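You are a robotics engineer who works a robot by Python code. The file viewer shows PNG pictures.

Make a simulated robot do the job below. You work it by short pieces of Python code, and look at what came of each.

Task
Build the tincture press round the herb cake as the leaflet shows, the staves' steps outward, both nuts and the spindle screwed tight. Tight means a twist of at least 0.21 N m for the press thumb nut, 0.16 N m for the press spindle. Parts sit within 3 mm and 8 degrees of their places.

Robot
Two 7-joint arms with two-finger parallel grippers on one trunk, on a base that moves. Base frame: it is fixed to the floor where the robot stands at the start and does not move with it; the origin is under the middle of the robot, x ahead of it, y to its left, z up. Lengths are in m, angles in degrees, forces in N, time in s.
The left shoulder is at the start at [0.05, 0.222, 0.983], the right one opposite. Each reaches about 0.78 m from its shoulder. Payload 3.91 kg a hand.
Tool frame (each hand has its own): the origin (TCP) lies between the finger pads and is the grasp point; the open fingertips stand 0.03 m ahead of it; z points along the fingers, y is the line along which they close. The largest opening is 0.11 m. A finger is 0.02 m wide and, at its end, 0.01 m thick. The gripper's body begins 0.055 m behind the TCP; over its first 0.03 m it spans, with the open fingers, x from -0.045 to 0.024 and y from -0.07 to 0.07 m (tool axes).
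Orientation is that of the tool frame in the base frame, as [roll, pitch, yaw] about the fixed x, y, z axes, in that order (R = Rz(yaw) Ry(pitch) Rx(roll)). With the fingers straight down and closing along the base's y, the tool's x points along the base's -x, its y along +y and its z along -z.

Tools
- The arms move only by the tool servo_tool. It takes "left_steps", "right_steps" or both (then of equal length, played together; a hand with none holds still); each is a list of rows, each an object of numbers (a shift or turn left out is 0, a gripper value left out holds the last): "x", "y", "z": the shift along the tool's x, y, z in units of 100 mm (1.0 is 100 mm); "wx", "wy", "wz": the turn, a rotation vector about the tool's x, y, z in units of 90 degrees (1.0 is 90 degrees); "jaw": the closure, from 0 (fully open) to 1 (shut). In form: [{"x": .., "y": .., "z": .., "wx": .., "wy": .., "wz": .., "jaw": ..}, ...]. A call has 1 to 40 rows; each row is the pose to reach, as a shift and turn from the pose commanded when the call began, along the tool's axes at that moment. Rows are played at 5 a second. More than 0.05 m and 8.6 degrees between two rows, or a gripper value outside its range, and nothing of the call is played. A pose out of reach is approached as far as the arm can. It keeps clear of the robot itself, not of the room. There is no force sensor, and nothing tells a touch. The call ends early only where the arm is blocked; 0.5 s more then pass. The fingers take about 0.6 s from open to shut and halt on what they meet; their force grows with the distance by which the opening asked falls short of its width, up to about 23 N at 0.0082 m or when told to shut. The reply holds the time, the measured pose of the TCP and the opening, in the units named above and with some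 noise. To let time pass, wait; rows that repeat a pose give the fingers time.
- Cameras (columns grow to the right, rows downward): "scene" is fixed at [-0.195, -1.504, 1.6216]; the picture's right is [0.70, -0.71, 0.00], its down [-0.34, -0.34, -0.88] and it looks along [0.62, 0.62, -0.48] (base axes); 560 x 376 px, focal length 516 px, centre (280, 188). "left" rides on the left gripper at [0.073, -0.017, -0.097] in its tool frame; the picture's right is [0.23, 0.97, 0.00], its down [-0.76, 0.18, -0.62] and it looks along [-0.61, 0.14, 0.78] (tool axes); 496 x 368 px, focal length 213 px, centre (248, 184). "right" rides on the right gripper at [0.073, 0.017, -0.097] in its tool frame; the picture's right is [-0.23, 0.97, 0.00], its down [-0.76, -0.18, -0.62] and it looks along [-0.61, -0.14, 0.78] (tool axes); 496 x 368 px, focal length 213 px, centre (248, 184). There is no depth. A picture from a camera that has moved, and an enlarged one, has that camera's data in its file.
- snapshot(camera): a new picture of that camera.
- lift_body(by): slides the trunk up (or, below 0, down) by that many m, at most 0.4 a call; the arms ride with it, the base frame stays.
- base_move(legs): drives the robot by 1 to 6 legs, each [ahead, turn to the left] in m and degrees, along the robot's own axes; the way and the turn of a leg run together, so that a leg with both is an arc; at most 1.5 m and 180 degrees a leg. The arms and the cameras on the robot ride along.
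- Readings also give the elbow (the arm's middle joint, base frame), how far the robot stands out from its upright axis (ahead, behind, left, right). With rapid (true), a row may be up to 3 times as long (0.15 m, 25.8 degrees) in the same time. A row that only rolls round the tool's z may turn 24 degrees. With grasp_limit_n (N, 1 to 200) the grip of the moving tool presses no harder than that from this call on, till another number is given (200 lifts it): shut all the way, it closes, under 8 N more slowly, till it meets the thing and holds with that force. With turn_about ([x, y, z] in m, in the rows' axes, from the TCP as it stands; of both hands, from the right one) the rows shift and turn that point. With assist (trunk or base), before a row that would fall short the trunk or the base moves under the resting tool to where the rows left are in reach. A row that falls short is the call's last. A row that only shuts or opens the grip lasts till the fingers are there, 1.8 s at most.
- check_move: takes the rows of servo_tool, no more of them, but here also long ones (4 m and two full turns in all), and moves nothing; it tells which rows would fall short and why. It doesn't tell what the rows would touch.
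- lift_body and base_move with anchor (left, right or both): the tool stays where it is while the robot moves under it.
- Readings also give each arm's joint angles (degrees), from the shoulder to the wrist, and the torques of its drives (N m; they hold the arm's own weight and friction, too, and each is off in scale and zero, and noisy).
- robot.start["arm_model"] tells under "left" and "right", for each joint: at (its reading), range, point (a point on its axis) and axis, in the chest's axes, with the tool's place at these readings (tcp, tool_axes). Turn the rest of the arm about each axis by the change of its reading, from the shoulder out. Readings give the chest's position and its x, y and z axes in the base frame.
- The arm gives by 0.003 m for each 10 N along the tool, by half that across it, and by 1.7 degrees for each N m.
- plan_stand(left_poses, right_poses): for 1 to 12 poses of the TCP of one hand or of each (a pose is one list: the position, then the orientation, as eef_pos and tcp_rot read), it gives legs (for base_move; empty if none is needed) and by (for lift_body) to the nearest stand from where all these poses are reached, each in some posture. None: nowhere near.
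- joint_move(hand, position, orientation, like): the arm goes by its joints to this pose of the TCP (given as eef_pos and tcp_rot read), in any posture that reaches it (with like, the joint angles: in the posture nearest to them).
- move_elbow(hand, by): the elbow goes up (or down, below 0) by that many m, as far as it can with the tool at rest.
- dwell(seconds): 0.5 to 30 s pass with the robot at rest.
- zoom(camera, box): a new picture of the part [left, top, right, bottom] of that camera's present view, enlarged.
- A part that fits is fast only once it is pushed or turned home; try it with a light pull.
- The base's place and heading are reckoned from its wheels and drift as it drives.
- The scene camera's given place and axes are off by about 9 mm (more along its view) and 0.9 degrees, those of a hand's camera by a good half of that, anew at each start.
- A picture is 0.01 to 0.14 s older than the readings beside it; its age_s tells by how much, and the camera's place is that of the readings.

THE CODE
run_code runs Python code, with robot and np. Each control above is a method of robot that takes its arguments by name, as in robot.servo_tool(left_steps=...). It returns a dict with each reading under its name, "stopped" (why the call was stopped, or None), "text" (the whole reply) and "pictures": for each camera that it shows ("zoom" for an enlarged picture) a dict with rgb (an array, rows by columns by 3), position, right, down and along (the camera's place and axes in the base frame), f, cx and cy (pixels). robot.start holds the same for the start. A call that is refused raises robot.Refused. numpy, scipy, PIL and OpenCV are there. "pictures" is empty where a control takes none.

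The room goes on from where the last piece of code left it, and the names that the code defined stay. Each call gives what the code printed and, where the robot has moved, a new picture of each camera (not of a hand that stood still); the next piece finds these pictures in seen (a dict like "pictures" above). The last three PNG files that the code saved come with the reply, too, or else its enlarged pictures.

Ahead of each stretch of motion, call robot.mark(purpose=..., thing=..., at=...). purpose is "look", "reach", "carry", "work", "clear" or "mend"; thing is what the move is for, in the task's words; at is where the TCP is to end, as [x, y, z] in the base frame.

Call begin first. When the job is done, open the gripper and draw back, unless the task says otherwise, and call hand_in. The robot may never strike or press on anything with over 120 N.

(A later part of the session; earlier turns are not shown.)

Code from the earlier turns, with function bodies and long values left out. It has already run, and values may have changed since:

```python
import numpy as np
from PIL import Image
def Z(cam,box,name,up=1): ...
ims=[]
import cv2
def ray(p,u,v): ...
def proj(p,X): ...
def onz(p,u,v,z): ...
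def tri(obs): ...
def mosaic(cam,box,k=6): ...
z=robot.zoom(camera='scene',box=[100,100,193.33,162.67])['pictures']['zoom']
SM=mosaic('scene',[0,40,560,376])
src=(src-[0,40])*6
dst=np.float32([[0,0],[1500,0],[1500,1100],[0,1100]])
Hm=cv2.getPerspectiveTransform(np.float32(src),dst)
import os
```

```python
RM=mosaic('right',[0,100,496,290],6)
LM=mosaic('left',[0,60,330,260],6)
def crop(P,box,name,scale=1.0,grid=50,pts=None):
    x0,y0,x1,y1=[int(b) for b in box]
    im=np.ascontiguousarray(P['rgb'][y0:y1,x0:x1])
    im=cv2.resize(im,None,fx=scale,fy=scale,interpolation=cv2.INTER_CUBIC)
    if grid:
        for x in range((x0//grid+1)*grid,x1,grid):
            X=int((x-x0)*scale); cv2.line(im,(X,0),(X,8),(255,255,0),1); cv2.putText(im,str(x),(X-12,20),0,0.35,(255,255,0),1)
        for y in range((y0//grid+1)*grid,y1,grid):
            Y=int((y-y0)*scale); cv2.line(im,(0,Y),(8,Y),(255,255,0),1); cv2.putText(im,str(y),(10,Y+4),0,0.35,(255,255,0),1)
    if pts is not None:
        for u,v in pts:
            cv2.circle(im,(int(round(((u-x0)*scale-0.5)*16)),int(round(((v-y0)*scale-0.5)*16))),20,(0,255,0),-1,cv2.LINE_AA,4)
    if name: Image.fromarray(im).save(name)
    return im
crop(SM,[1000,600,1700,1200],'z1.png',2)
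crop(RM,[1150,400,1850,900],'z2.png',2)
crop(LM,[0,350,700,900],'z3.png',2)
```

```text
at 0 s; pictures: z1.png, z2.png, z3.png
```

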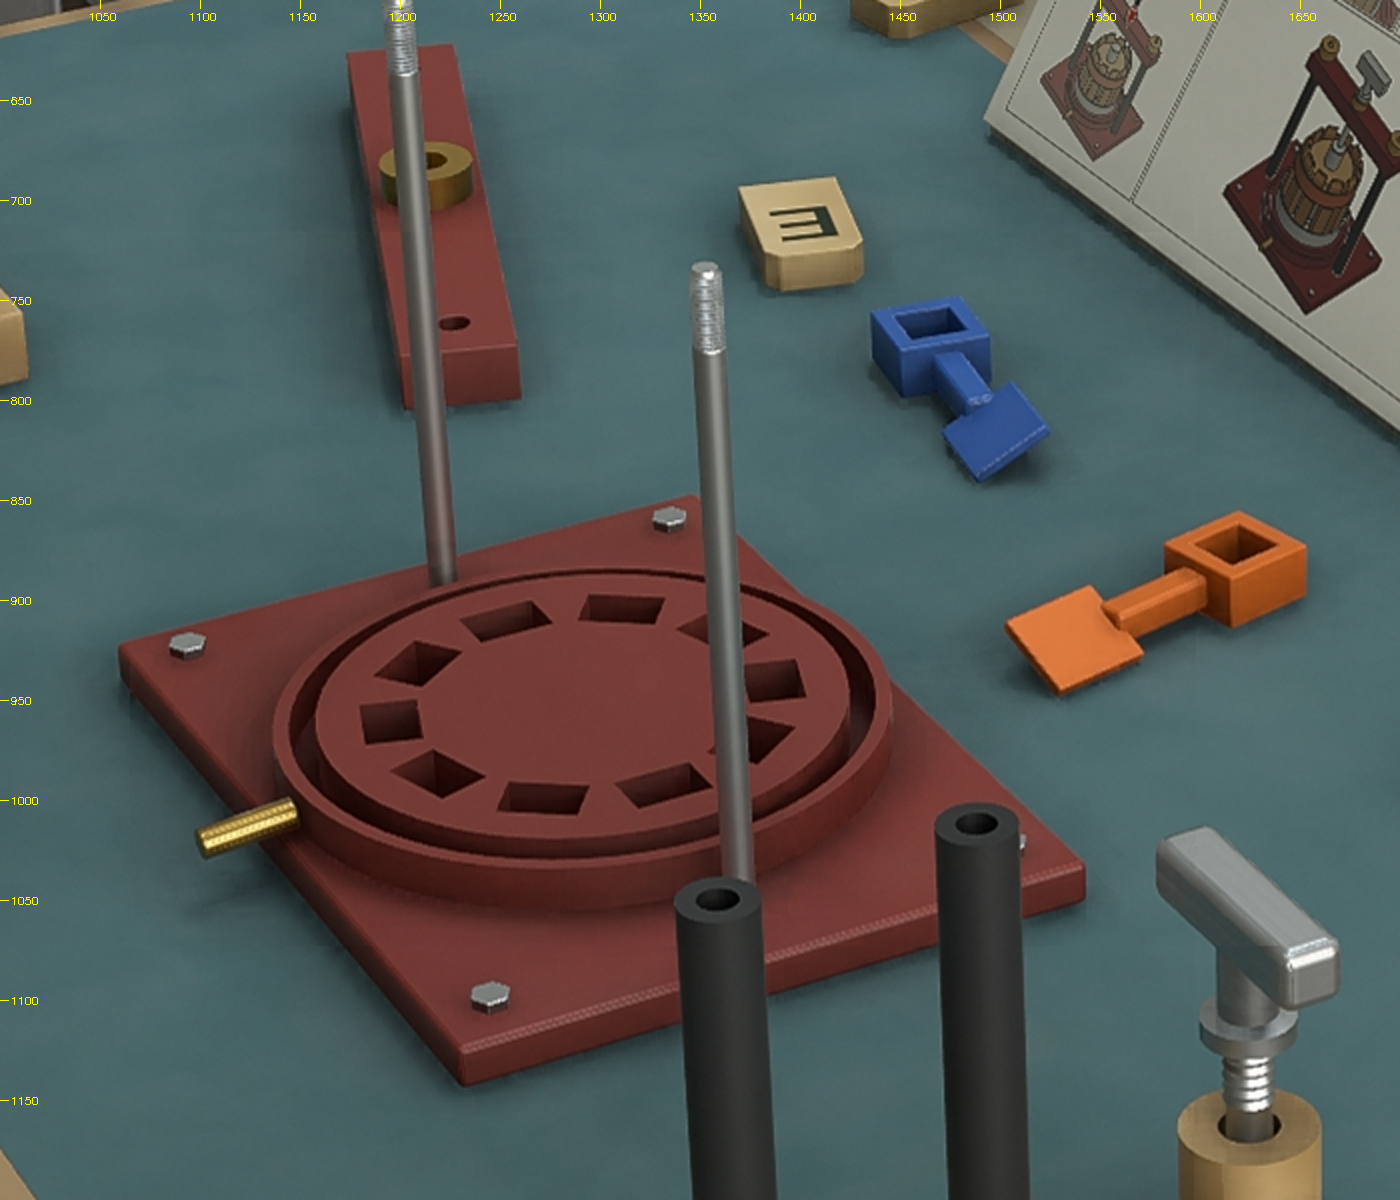

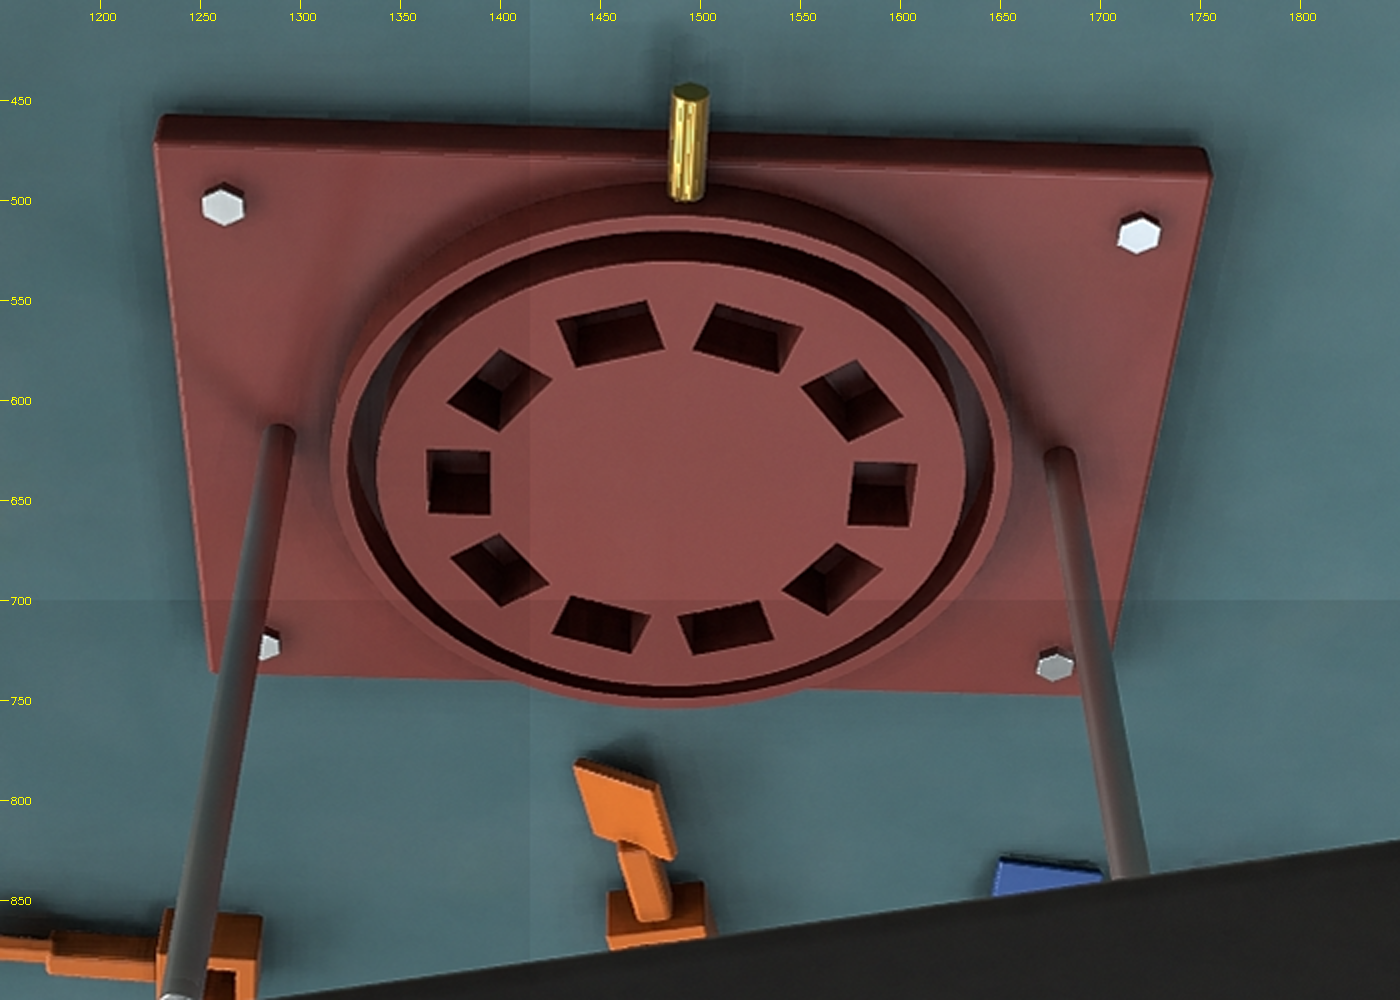

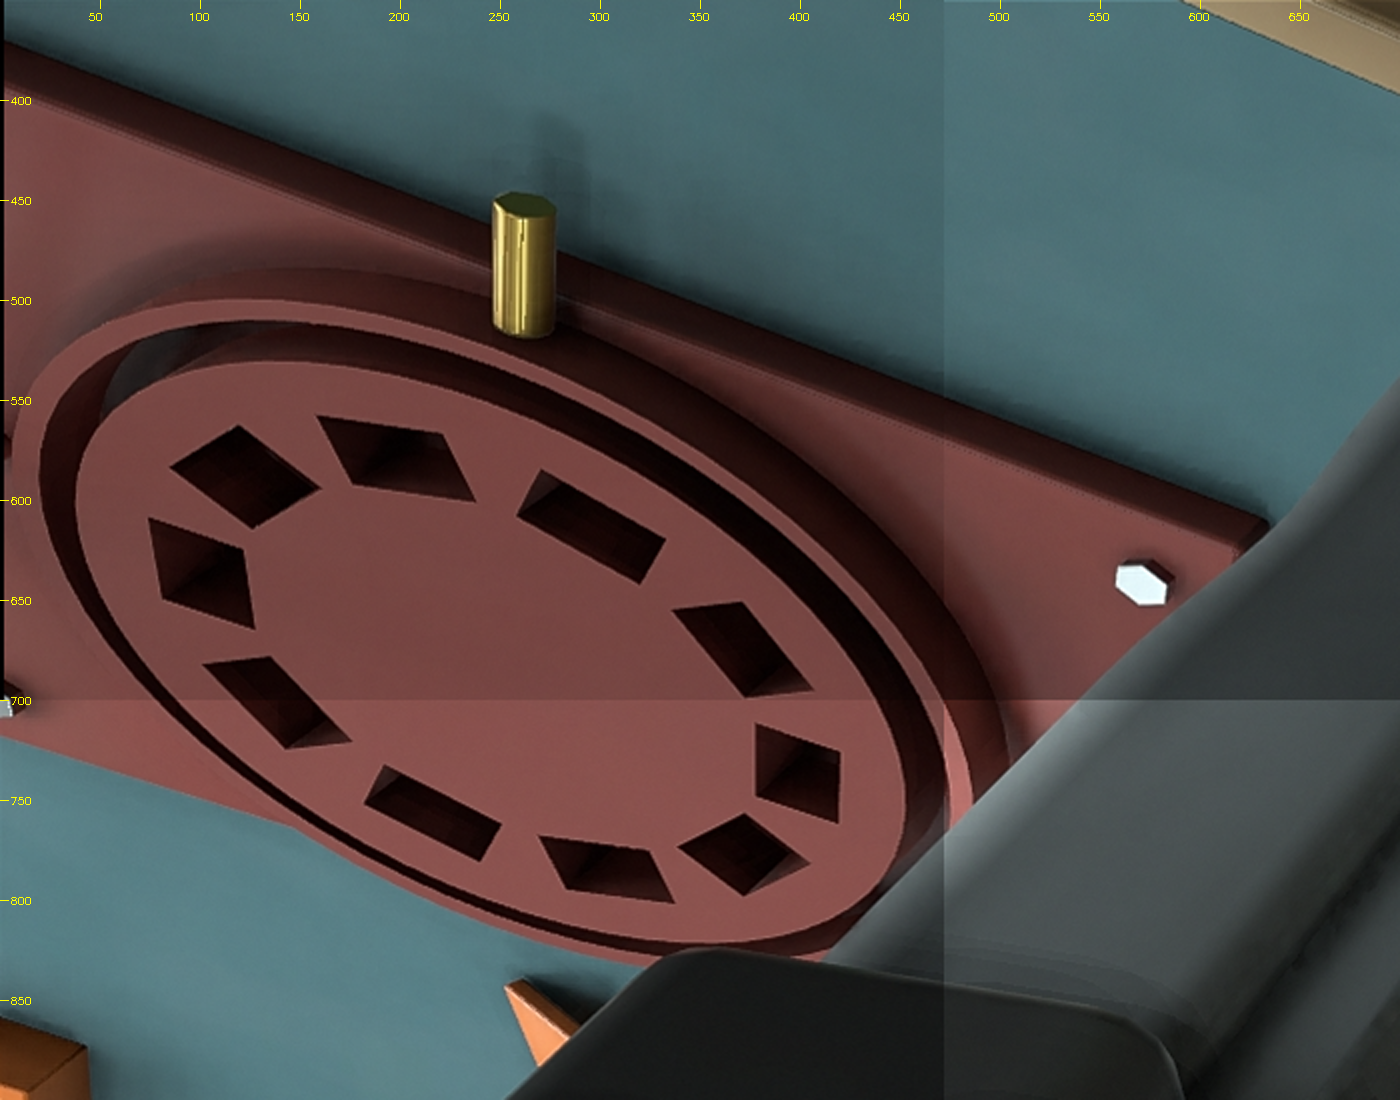

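```python
from scipy.optimize import least_squares
from scipy.spatial.transform import Rotation as Rot
cR={-90:[(427,450),(491,451),(491,515),(429,513)],-126:[(448,401),(500,349),(552,379),(499,432)],-162:[(556,320),(647,300),(665,348),(576,368)],162:[(716,303),(803,328),(779,373),(693,349)],126:[(856,360),(903,416),(848,442),(801,387)],90:[(854,461),(918,464),(909,527),(847,524)],54:[(837,543),(882,569),(827,615),(782,589)],18:[(678,616),(760,600),(774,639),(693,656)],-18:[(571,595),(651,615),(633,654),(552,634)],-54:[(450,558),(499,533),(550,582),(500,607)]}
cS={162:[(360,704),(417,700),(422,737),(365,744)],-162:[(390,771),(433,750),(486,776),(442,797)],-126:[(508,782),(589,785),(579,815),(497,811)],-90:[(615,784),(685,763),(713,788),(644,809)],126:[(375,671),(415,641),(461,656),(421,687)],90:[(461,620),(532,601),(552,622),(482,642)],54:[(590,594),(665,596),(655,624),(579,622)]}
cL={-162:[(316,415),(443,433),(476,502),(352,483)],162:[(541,469),(666,539),(640,584),(517,515)],126:[(672,609),(743,602),(813,690),(746,697)],90:[(755,723),(840,752),(839,824),(755,795)],54:[(678,847),(744,813),(810,864),(744,896)],18:[(538,836),(649,850),(675,903),(567,888)],-18:[(384,765),(502,824),(480,862),(364,804)],-54:[(202,664),(270,656),(352,741),(287,749)],-90:[(148,517),(243,549),(255,629),(162,598)],-126:[(170,467),(239,425),(320,488),(253,528)]}
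def cv(c,off): return {k:np.array(v)/2+off for k,v in c.items()}
cR=cv(cR,[1150,400]);cS=cv(cS,[1000,600]);cL=cv(cL,[0,350])
for k in cS:
    print(k,*tri([(RM,*cR[k].mean(0)),(SM,*cS[k].mean(0)),(LM,*cL[k].mean(0))]))
crop(SM,[600,450,1100,900],'z1.png',2.5)
crop(LM,[1000,600,1750,1150],'z2.png',1.8)
crop(RM,[2250,300,2976,800],'z3.png',1.8)
```

```text
162 [ 0.61086404 -0.36968861  0.83340747] [array([ 12.1, -24.1]), array([ 14.4, -10. ]), array([-19.7,  -0.4])]
-162 [ 0.60315397 -0.39837856  0.83320313] [array([ 10.9, -24. ]), array([ 14. , -10.3]), array([-19.6,  -0.1])]
-126 [ 0.61389716 -0.4262859   0.83304289] [array([ 10.1, -22.9]), array([ 13.1, -10.3]), array([-19.5,   0.3])]
-90 [ 0.63888982 -0.4427184   0.83306365] [array([  9.7, -22. ]), array([ 12.4, -10.5]), array([-19.2,   0.5])]
126 [ 0.63400221 -0.35102928  0.83356798] [array([ 12.8, -23.5]), array([ 14.2, -10. ]), array([-19.3,  -0.7])]
90 [ 0.66376782 -0.34967952  0.8337571 ] [array([ 12.7, -22. ]), array([13.4, -9.7]), array([-18.9,  -0.7])]
54 [ 0.68874929 -0.36601291  0.83383822] [array([ 12.3, -20.6]), array([12.4, -9.5]), array([-18.8,  -0.5])]
at 0 s; pictures: z1.png, z2.png, z3.png
```

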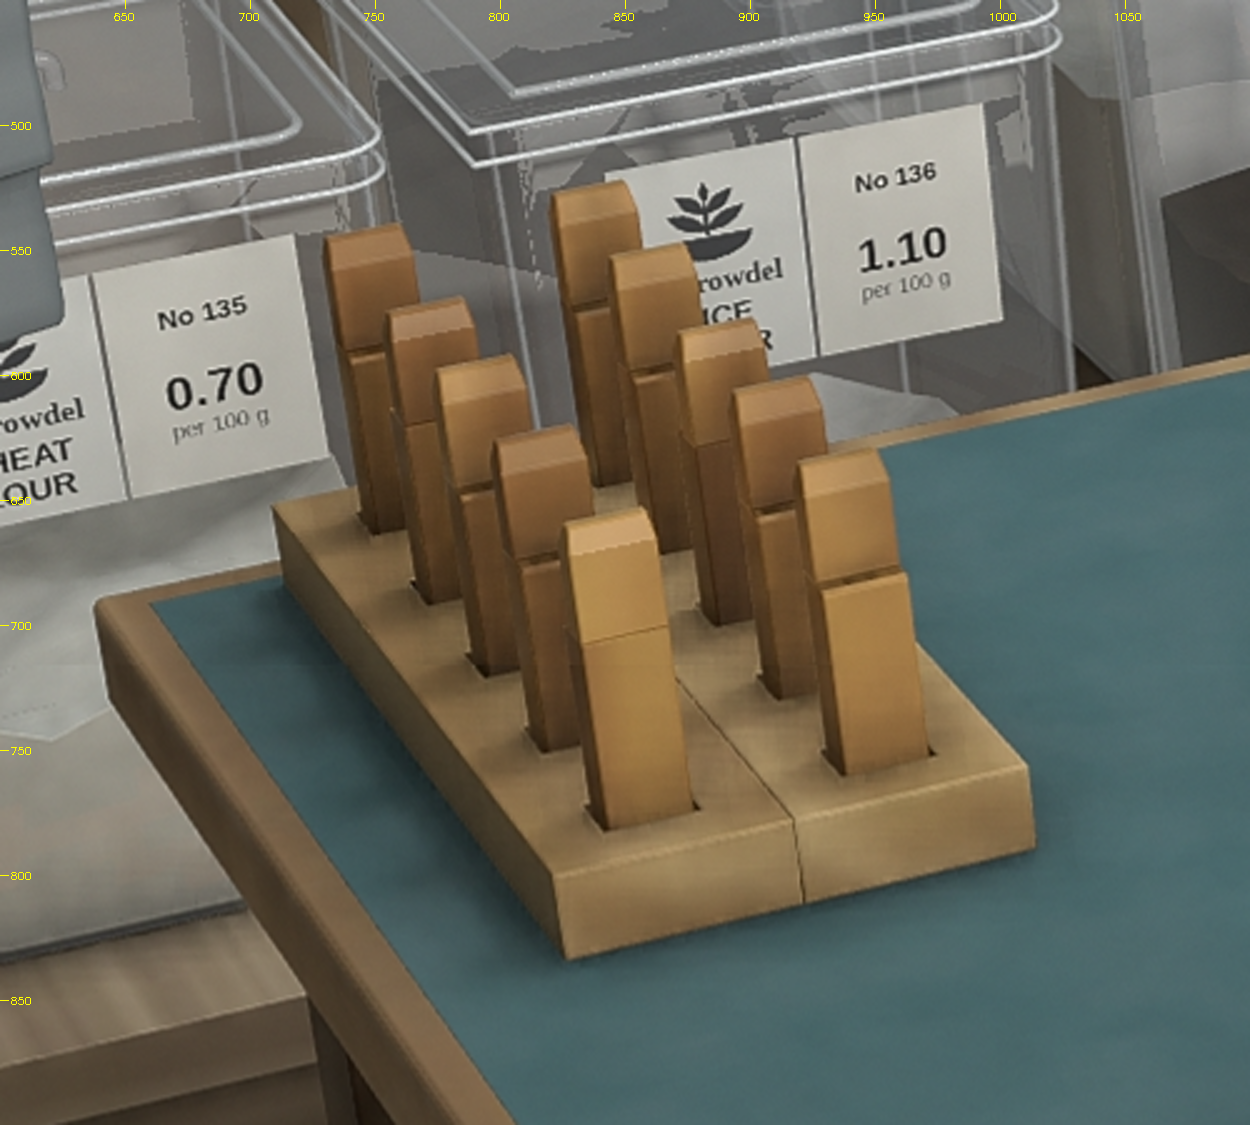

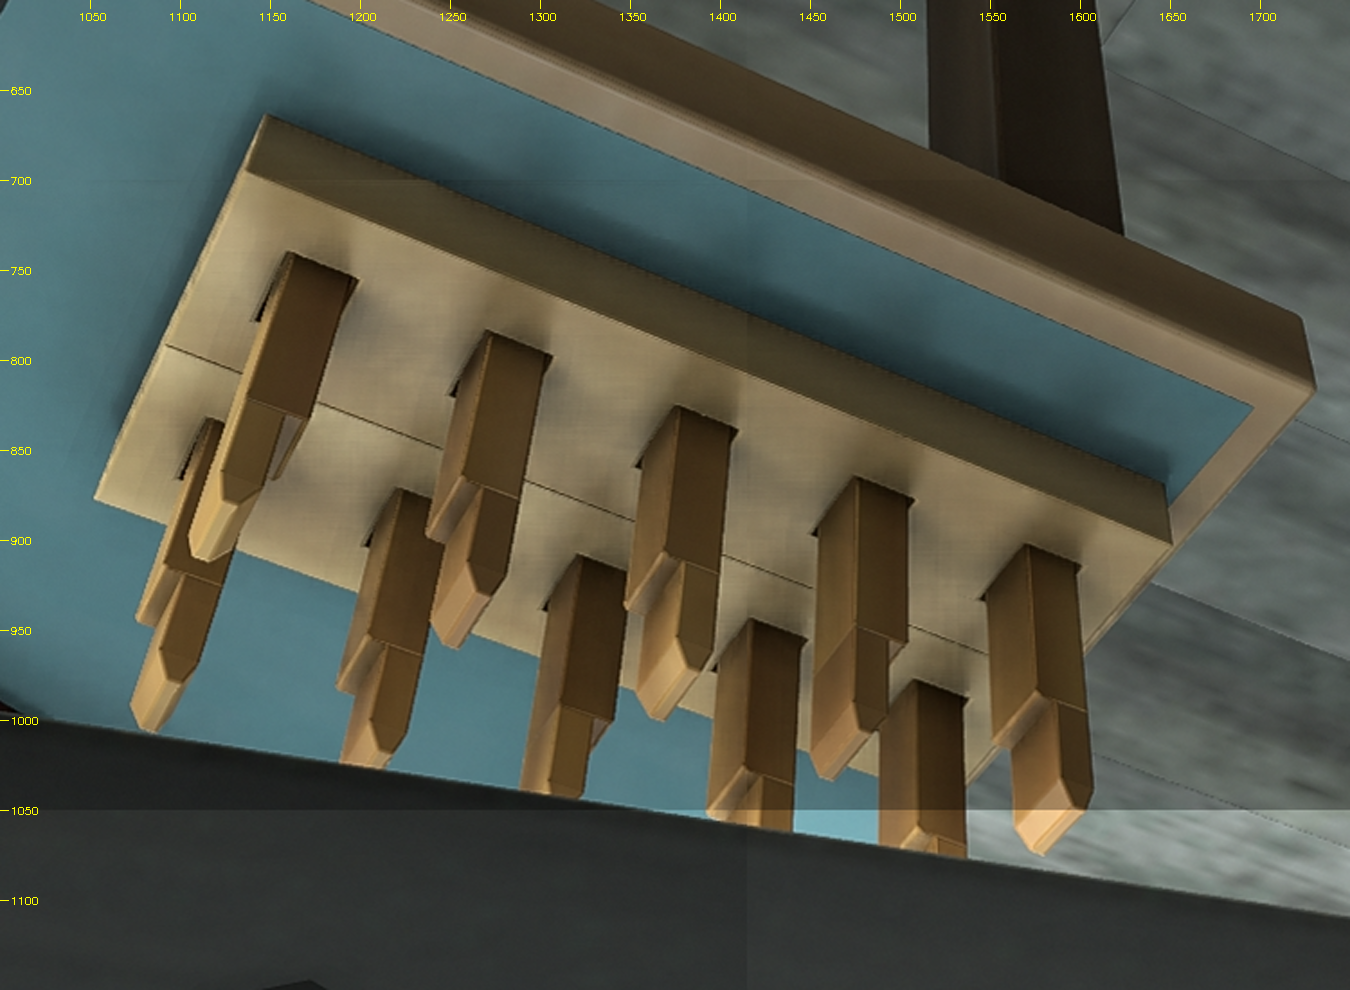

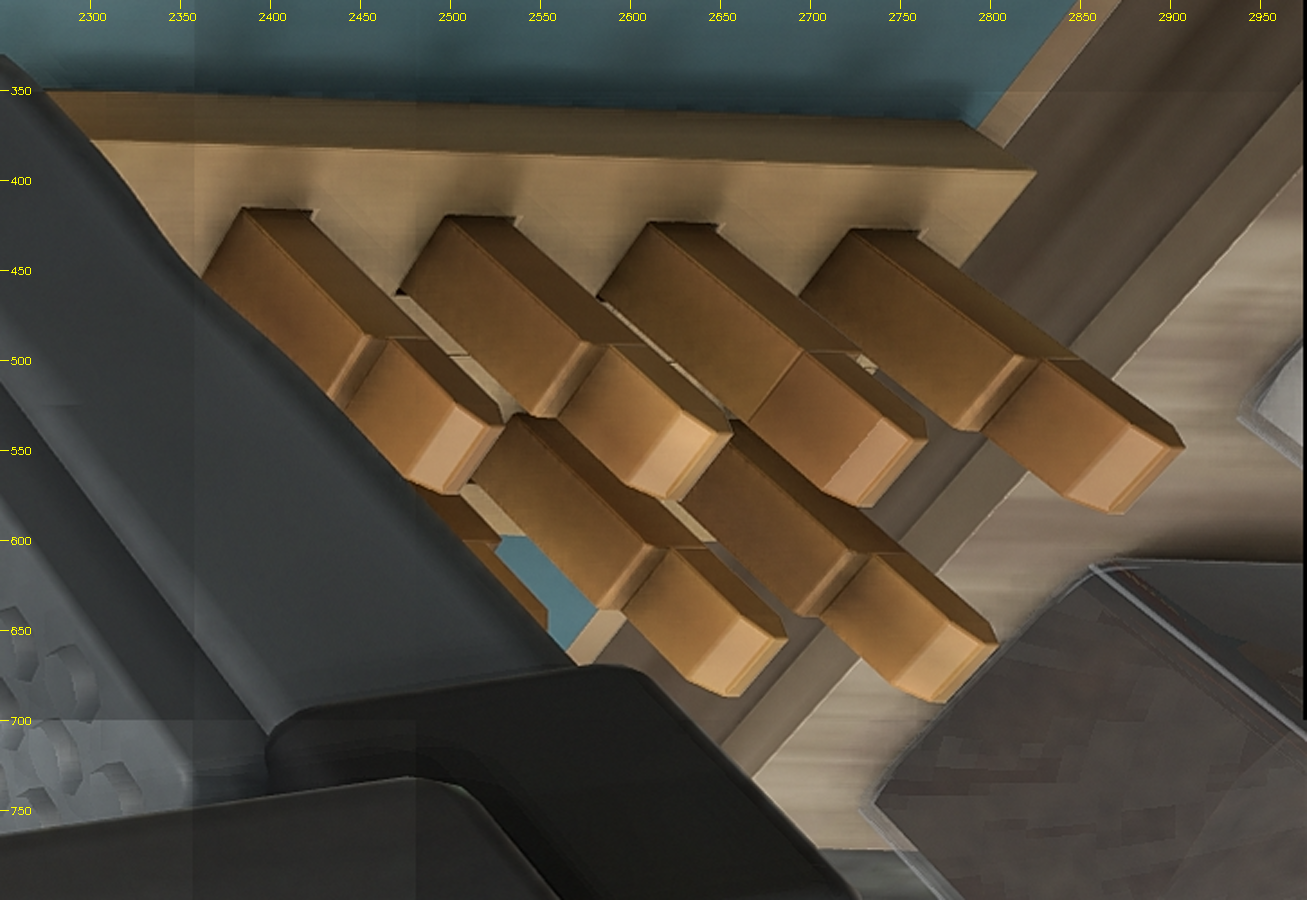

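```python
for i in range(5):
    r=robot.snapshot(camera='right')
    p=r['pictures']['right']
    print([ (k,v) for k,v in r.items() if k not in('pictures','text')],p['position'],p['right'],p['along'])
print(r['text'])
r=robot.check_move(right_steps=[{'z':0.1}])
print(r)
print([a for a in dir(robot) if not a.startswith('_')])
```

```text
[('stopped', None), ('taken', '')] [ 0.2609 -0.3082  1.2499] [ 2.287e-01  9.735e-01 -7.000e-04] [ 0.6071 -0.1432 -0.7816]
[('stopped', None), ('taken', '')] [ 0.2609 -0.3082  1.2499] [ 2.287e-01  9.735e-01 -7.000e-04] [ 0.6071 -0.1432 -0.7816]
[('stopped', None), ('taken', '')] [ 0.2609 -0.3082  1.2499] [ 2.287e-01  9.735e-01 -7.000e-04] [ 0.6071 -0.1432 -0.7816]
[('stopped', None), ('taken', '')] [ 0.2609 -0.3082  1.2499] [ 2.287e-01  9.735e-01 -7.000e-04] [ 0.6071 -0.1432 -0.7816]
[('stopped', None), ('taken', '')] [ 0.2609 -0.3082  1.2499] [ 2.287e-01  9.735e-01 -7.000e-04] [ 0.6071 -0.1432 -0.7816]
taken
{'stopped': None, 'text': 'every row is in reach', 'every row is in reach': '', 'pictures': {}}
['Refused', 'start']
at 0 s; pictures: scene
```

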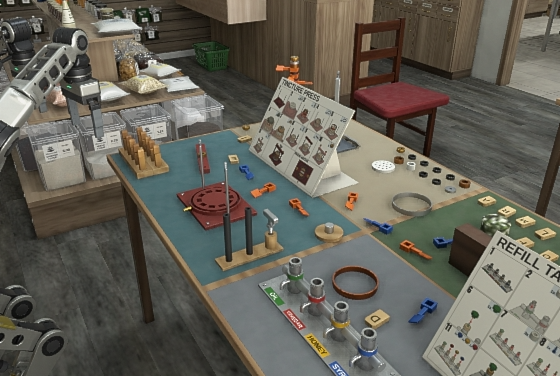

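```python
crop(RM,[0,150,1000,1000],'z1.png',1.4)
crop(SM,[1150,950,2450,2016],'z2.png',1.1)
```

```text
at 0 s; pictures: z1.png, z2.png
```

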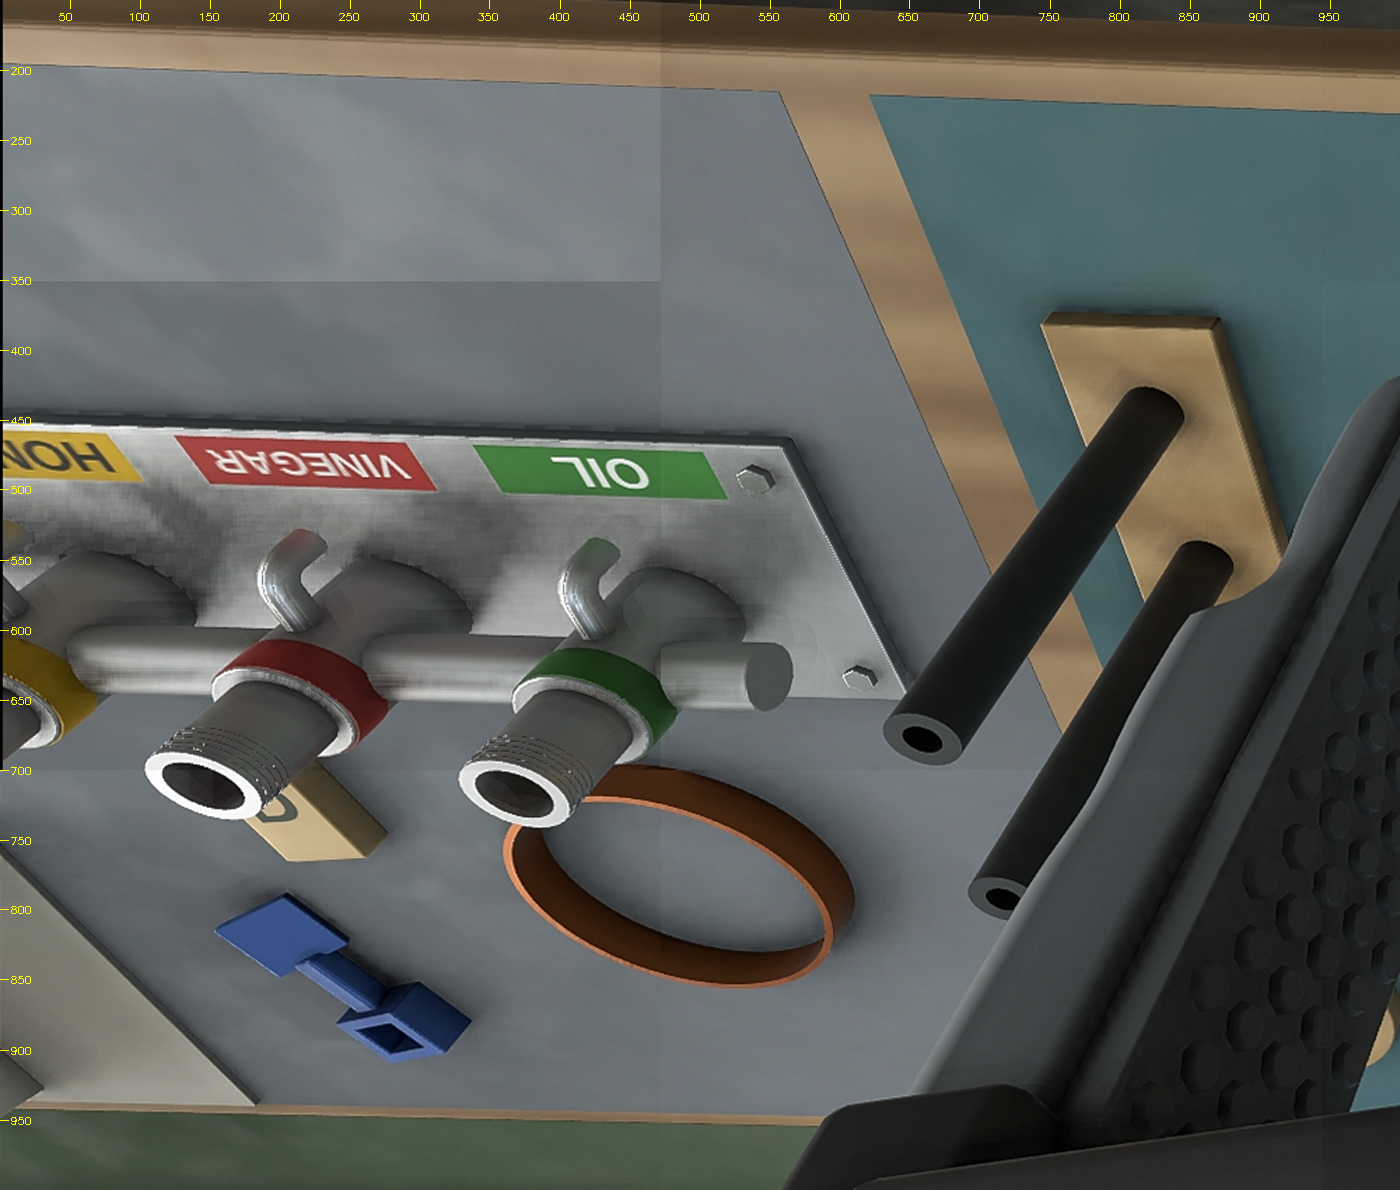

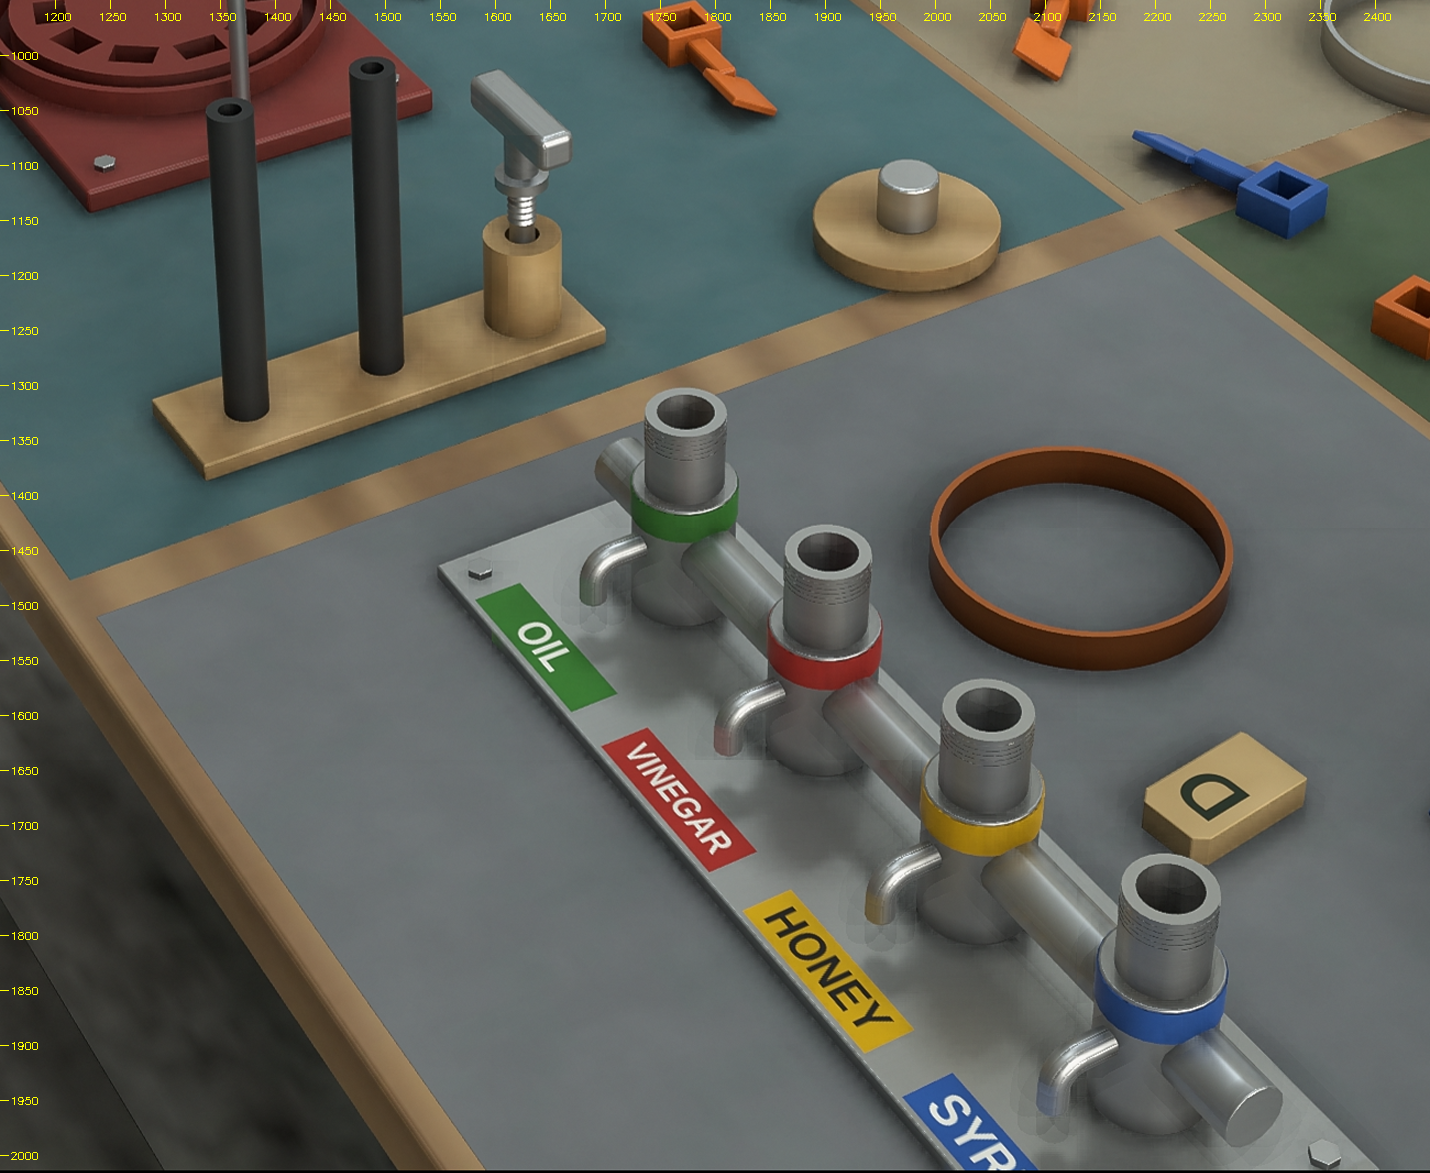

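```python
SHOTS={}; OBS=[]
def addshot(name,P,cam,st=0):
    SHOTS[name]=dict(cam=cam,st=st,position=np.array(P['position']),right=np.array(P['right']),down=np.array(P['down']),along=np.array(P['along']),f=P['f'],cx=P['cx'],cy=P['cy'],rgb=P.get('rgb'))
addshot('S',SM,'scene');addshot('R0',RM,'right');addshot('L0',LM,'left')
def ob(shot,pt,u,v,off=(0,0),sc=1,sig=0.7): OBS.append((shot,pt,u/sc+off[0],v/sc+off[1],sig))
a=dict(off=(600,450),sc=2.5);b=dict(off=(1000,600),sc=1.8);c=dict(off=(2250,300),sc=1.8)
ob('S','rk_f-t',555,876,**a);ob('L0','rk_f-t',243,169,**b)
ob('S','rk_f-b',567,959,**a);ob('L0','rk_f-b',265,114,**b)
ob('S','rk_f+t',272,506,**a);ob('L0','rk_f+t',1172,544,**b);ob('R0','rk_f+t',1036,171,**c)
ob('S','rk_b-t',1028,764,**a);ob('L0','rk_b-t',93,497,**b)
ob('S','rk_m-t',793,817,**a);ob('L0','rk_m-t',164,344,**b)
ob('S','T_teal_f+',150,603,**a);ob('L0','T_teal_f+',1254,406,**b)
a=dict(off=(1000,600),sc=2);b=dict(off=(0,350),sc=2);c=dict(off=(1150,400),sc=2)
ob('S','b-+',187,642,**a);ob('R0','b-+',1138,236,**c);ob('L0','b-+',1141,585,**b)
ob('S','b--',490,993,**a);ob('R0','b--',223,208,**c)
ob('S','b++',669,516,**a);ob('R0','b++',1055,667,**c)
ob('S','slv1',717,899,**a);ob('S','slv2',977,823,**a)
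a=dict(off=(1150,950),sc=1.1);c=dict(off=(0,150),sc=1.4)
ob('R0','slv1',922,739,**c);ob('R0','slv2',1003,898,**c,sig=2)
ob('S','T_teal_f-',69,581,**a);ob('R0','T_teal_f-',869,95,**c)
ob('S','T_grey_f+',97,617,**a);ob('R0','T_grey_f+',779,91,**c)
ob('S','oil1',476,599,**a);ob('R0','oil1',705,452,**c)
ob('S','oil2',521,583,**a);ob('R0','oil2',729,500,**c)
ob('S','oil3',617,693,**a);ob('R0','oil3',502,492,**c)
ob('S','oil4',572,711,**a);ob('R0','oil4',472,444,**c)
ob('S','vin3',757,852,**a);ob('R0','vin3',209,483,**c)
ob('S','vin4',710,872,**a);ob('R0','vin4',173,435,**c)
ob('S','tap1',686,412,**a);ob('R0','tap1',516,794,**c)
ob('S','tap2',828,552,**a);ob('R0','tap2',204,786,**c)
# socket corners: match by nearest with a first model
def sockc(q,k):
    cx,cy,z,yaw,R,w,t=q
    a=np.radians(k+yaw);er=np.array([np.cos(a),np.sin(a),0]);et=np.array([-np.sin(a),np.cos(a),0])
    return np.array([[cx,cy,z]+er*(R+i*t/2)+et*j*w/2 for i,j in((1,1),(1,-1),(-1,-1),(-1,1))])
q0=[0.651,-0.396,0.833,-14,0.048,0.02,0.014]
def addsock(shot,cs,P,q):
    for k,c in cs.items():
        pr=proj(P,sockc(q,k));pr=pr-pr.mean(0)+c.mean(0)
        idx=[int(np.argmin(np.linalg.norm(pr-x,axis=1))) for x in c]
        assert len(set(idx))==4,(shot,k)
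        for i,x in zip(idx,c): OBS.append((shot,('sock',k,i),x[0],x[1],0.7))
addsock('S',cS,SM,q0);addsock('R0',cR,RM,q0);addsock('L0',cL,LM,q0)
CAL=dict(scene=np.zeros(6),left=np.zeros(6),right=np.zeros(6)); STA={0:np.zeros(3)}; SHERR={}; PTS={}; Q=np.array(q0); ZT=0.81
def fix(P,cam,st=0,e=None,cal=None,sta=None):
    c=(CAL if cal is None else cal)[cam]
    if e is not None: c=c+e
    R=np.stack([P['right'],P['down'],P['along']],1)
    u,_,vt=np.linalg.svd(R);R=u@vt
    pos=P['position']+R@c[:3];R=R@Rot.from_rotvec(c[3:]).as_matrix()
    if cam!='scene':
        s=(STA if sta is None else sta)[st]
        Rz=Rot.from_rotvec([0,0,s[2]]).as_matrix();pos=Rz@pos+[s[0],s[1],0];R=Rz@R
    o=dict(P);o.update(position=pos,right=R[:,0],down=R[:,1],along=R[:,2]);return o
def FS(n): s=SHOTS[n];return fix(s,s['cam'],s['st'],SHERR.get(n))
def bundle(verbose=True):
    global Q,ZT
    names=sorted({o[1] for o in OBS if not isinstance(o[1],tuple)})
    for n in names:
        if n not in PTS:
            oo=[(FS(o[0]),o[2],o[3]) for o in OBS if o[1]==n]
            PTS[n]=tri(oo)[0] if len(oo)>1 else onz(*oo[0],ZT)
    hs=[n for n in SHOTS if SHOTS[n]['cam']!='scene' and any(o[0]==n for o in OBS)]; sts=[s for s in STA if s!=0]
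    x0=np.concatenate([CAL['scene'],CAL['left'],CAL['right'],Q,[ZT]]+[STA[s] for s in sts]+[SHERR.get(n,np.zeros(6)) for n in hs]+[PTS[n] for n in names])
    byshot={n:[o for o in OBS if o[0]==n] for n in SHOTS}
    def un(x):
        cal=dict(scene=x[:6],left=x[6:12],right=x[12:18]);q=x[18:25];zt=x[25];i=26
        sta={0:np.zeros(3)}
        for s in sts: sta[s]=x[i:i+3];i+=3
        se={}
        for n in hs: se[n]=x[i:i+6];i+=6
        pts={}
        for n in names: pts[n]=x[i:i+3];i+=3
        return cal,q,zt,sta,se,pts
    def res(x,det=False):
        cal,q,zt,sta,se,pts=un(x);r=[];D=[]
        sc={k:sockc(q,k) for k in range(-162,180,36)}
        for n,oo in byshot.items():
            if not oo: continue
            s=SHOTS[n];P=fix(s,s['cam'],s['st'],se.get(n),cal,sta)
            X=np.array([sc[o[1][1]][o[1][2]] if isinstance(o[1],tuple) else pts[o[1]] for o in oo])
            e=proj(P,X)-np.array([o[2:4] for o in oo]);r.append((e/np.array([o[4] for o in oo])[:,None]).ravel());D+=list(zip(oo,e))
        if det: return D
        r.append(cal['scene']/np.array([.006,.006,.012]+[np.radians(.55)]*3))
        for k in('left','right'): r.append(cal[k]/np.array([.003,.003,.005]+[np.radians(.33)]*3))
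        for n in hs: r.append(se[n]/np.array([.0004]*3+[np.radians(.07)]*3))
        for s in sts: r.append(sta[s]/np.array([.05,.05,.05]))
        r.append(np.array([(pts[n][2]-zt)/0.0002 for n in names if n.startswith('T_')]))
        for grp in SAMEZ:
            g=[pts[n][2] for n in grp if n in pts]
            if len(g)>1: r.append((np.array(g)-np.mean(g))/0.0002)
        for (n1,n2) in VERT:
            if n1 in pts and n2 in pts: r.append((pts[n1]-pts[n2])[:2]/0.0003)
        return np.concatenate(r)
    sol=least_squares(res,x0,x_scale='jac',loss='soft_l1',f_scale=3,max_nfev=40)
    cal,Q,ZT,sta,se,pts=un(sol.x);CAL.update(cal);STA.update(sta);SHERR.update(se);PTS.update(pts)
    cov=np.linalg.pinv(sol.jac.T@sol.jac);sd=np.sqrt(np.diag(cov))
    if verbose:
        for k,i in zip(CAL,(0,6,12)): print(k,np.round(CAL[k][:3]*1e3,1),np.round(np.degrees(CAL[k][3:]),2),'sd',np.round(sd[i:i+3]*1e3,1),np.round(np.degrees(sd[i+3:i+6]),2))
        print('Q',np.round(Q,4),'sd',np.round(sd[18:21]*1e3,1),'ZT',round(ZT,4),'STA',STA)
        D=res(sol.x,True);print('rms',np.sqrt(np.mean([e@e for o,e in D])),[(o[0],o[1],np.round(e,1)) for o,e in D if np.linalg.norm(e)/o[4]>3])
SAMEZ=[['rk_f-t','rk_f+t','rk_b-t','rk_m-t'],['b-+','b--','b++','b+-'],['oil1','oil2','oil3','oil4','vin3','vin4'],['slv1','slv2'],['tap1','tap2'],['rod+','rod-']]
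VERT=[('rk_f-t','rk_f-b')]
bundle()
np.set_printoptions(precision=4,suppress=True,linewidth=150)
for n in PTS: print(n,PTS[n])
```

```text
scene [3.6 1.6 2.7] [0.1  0.42 0.14] sd [5.  3.5 9. ] [0.07 0.16 0.12]
left [-2.3  2.6  4.5] [ 0.16 -0.31 -0.15] sd [2.6 2.4 3.7] [0.1  0.14 0.16]
right [ 1.2 -3.6 -8.8] [ 0.45  0.23 -0.12] sd [2.3 2.2 3.6] [0.11 0.14 0.15]
Q [ 6.59900e-01 -3.99500e-01  8.27600e-01 -1.53056e+01  4.90000e-02
  2.04000e-02  1.45000e-02] sd [3.8 2.9 4.1] ZT 0.8015 STA {0: array([0., 0., 0.])}
rms 0.5912274293313067 [('S', ('sock', -90, 1), array([-2.5, -0.3])), ('S', ('sock', 126, 0), array([-0.6,  2.3])), ('S', ('sock', 126, 2), array([ 1. , -2.4]))]
T_grey_f+ [ 0.3829 -0.6995  0.8014]
T_teal_f+ [0.6205 0.1694 0.8015]
T_teal_f- [ 0.389  -0.676   0.8015]
b++ [ 0.7536 -0.3214  0.8166]
b-+ [ 0.6185 -0.2846  0.8165]
b-- [ 0.5658 -0.4776  0.8166]
oil1 [ 0.4817 -0.7967  0.8077]
oil2 [ 0.4997 -0.8021  0.8078]
oil3 [ 0.4806 -0.8692  0.808 ]
oil4 [ 0.4628 -0.8644  0.8079]
rk_b-t [ 0.6953 -0.1012  0.8235]
rk_f+t [0.6498 0.1556 0.8234]
rk_f-b [ 0.588  -0.0718  0.8023]
rk_f-t [ 0.5879 -0.0718  0.8234]
rk_m-t [ 0.6417 -0.0863  0.8236]
slv1 [ 0.4973 -0.6508  0.9478]
slv2 [ 0.5554 -0.6668  0.9478]
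tap1 [ 0.5371 -0.8483  0.8895]
tap2 [ 0.5132 -0.9353  0.8895]
vin3 [ 0.4568 -0.9564  0.8079]
vin4 [ 0.439  -0.9514  0.8079]
at 0 s; pictures: none, as the robot has not moved
```

```python
def Rz(d): return Rot.from_euler('z',d,degrees=True).as_matrix()
def T2W(p): return Rz(Q[3])@np.array([p[0],p[1],0])+[Q[0],Q[1],p[2] if len(p)>2 else ZT]
def W2T(X): p=Rz(-Q[3])@(np.array(X)-[Q[0],Q[1],0]);return p
def ortho(P,z,u0,u1,v0,v1,res,name=None,grid=0.1):
    us=np.arange(u1,u0,-res);vs=np.arange(v1,v0,-res)
    U,V=np.meshgrid(us,vs,indexing='ij')
    X=np.stack([U,V,np.zeros_like(U)],-1)@Rz(Q[3]).T+[Q[0],Q[1],z]
    uv=proj(P,X).astype(np.float32)-0.5
    im=cv2.remap(P['rgb'],uv[...,0],uv[...,1],cv2.INTER_CUBIC)
    if grid:
        for u in np.arange(np.ceil(u0/grid)*grid,u1,grid):
            y=int(round((u1-u)/res));cv2.line(im,(0,y),(10,y),(255,255,0),1);cv2.putText(im,'%.3g'%round(u,4),(12,y+4),0,0.4,(255,255,0),1)
            for v in np.arange(np.ceil(v0/grid)*grid,v1,grid): cv2.circle(im,(int(round((v1-v)/res)),y),1,(255,255,0),-1)
        for v in np.arange(np.ceil(v0/grid)*grid,v1,grid):
            x=int(round((v1-v)/res));cv2.line(im,(x,0),(x,10),(255,255,0),1);cv2.putText(im,'%.3g'%round(v,4),(x-12,22),0,0.4,(255,255,0),1)
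    if name: Image.fromarray(im).save(name)
    return im
S=FS('S')
ortho(S,ZT,-0.35,1.0,-1.1,0.75,0.00125,'z1.png')
print('robot origin in table frame',W2T([0,0,0]))
```

```text
robot origin in table frame [-0.7419  0.2111  0.    ]
at 0 s; pictures: z1.png
```

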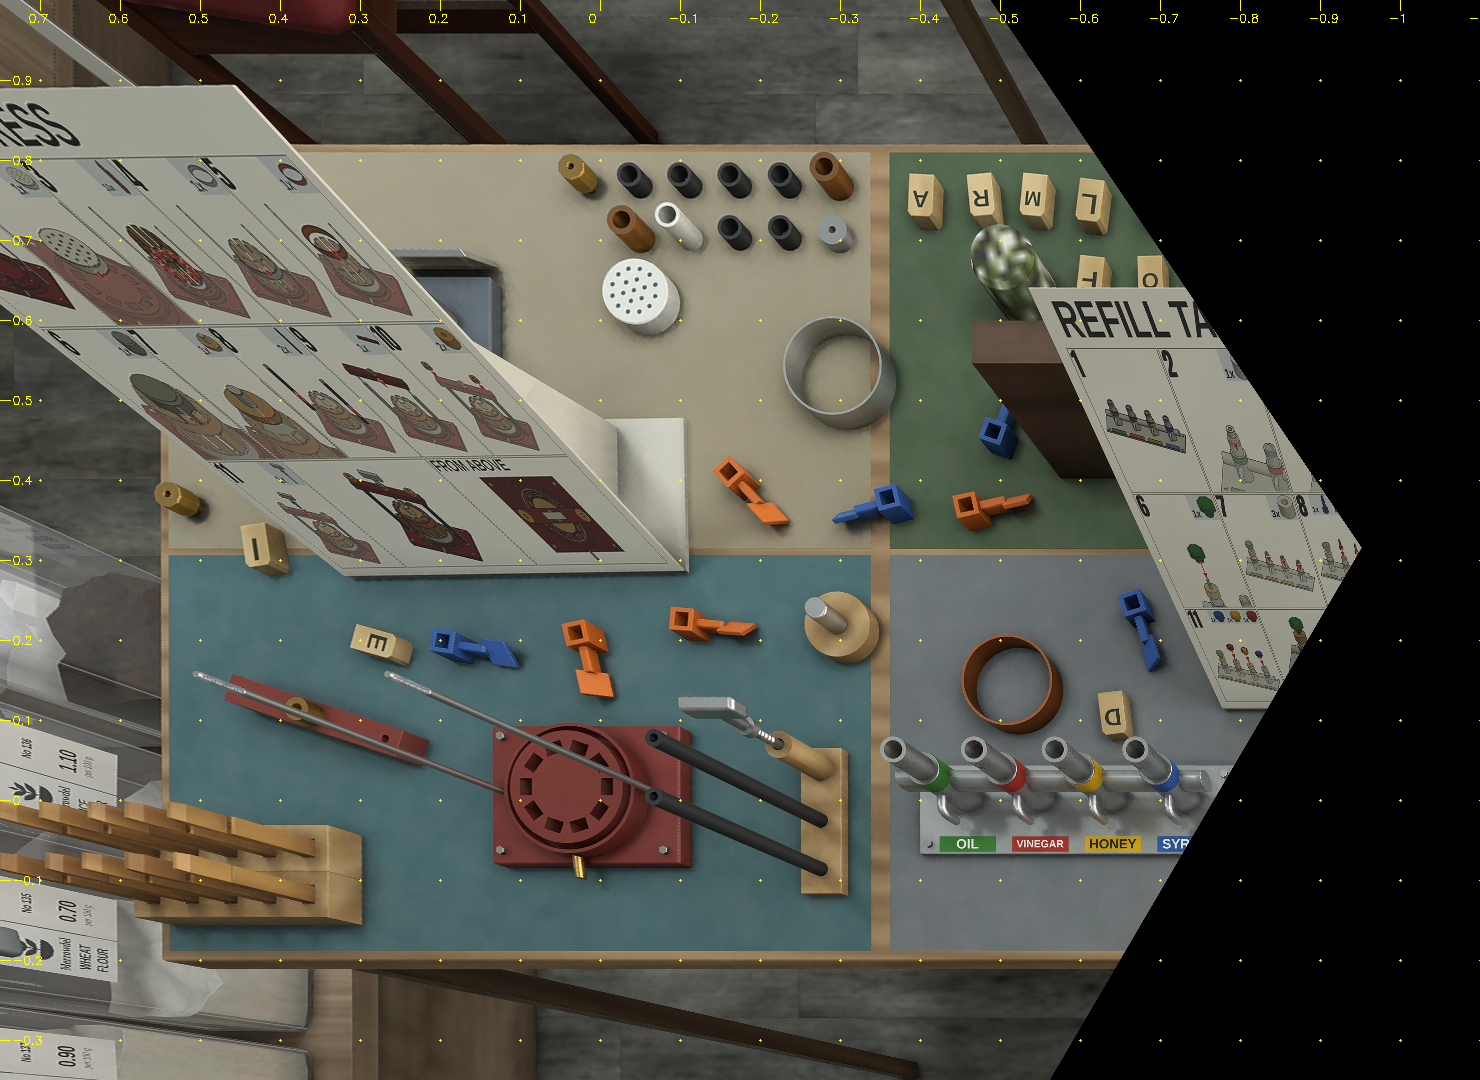

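```python
SF=mosaic('scene',[0,0,560,376],3)
SF=fix(SF,'scene')
ortho(SF,0.0,-1.2,3.2,-2.0,3.0,0.004,'z1.png',0.5)
Image.fromarray(SF['rgb']).save('z2.png')
```

```text
at 0 s; pictures: z1.png, z2.png
```

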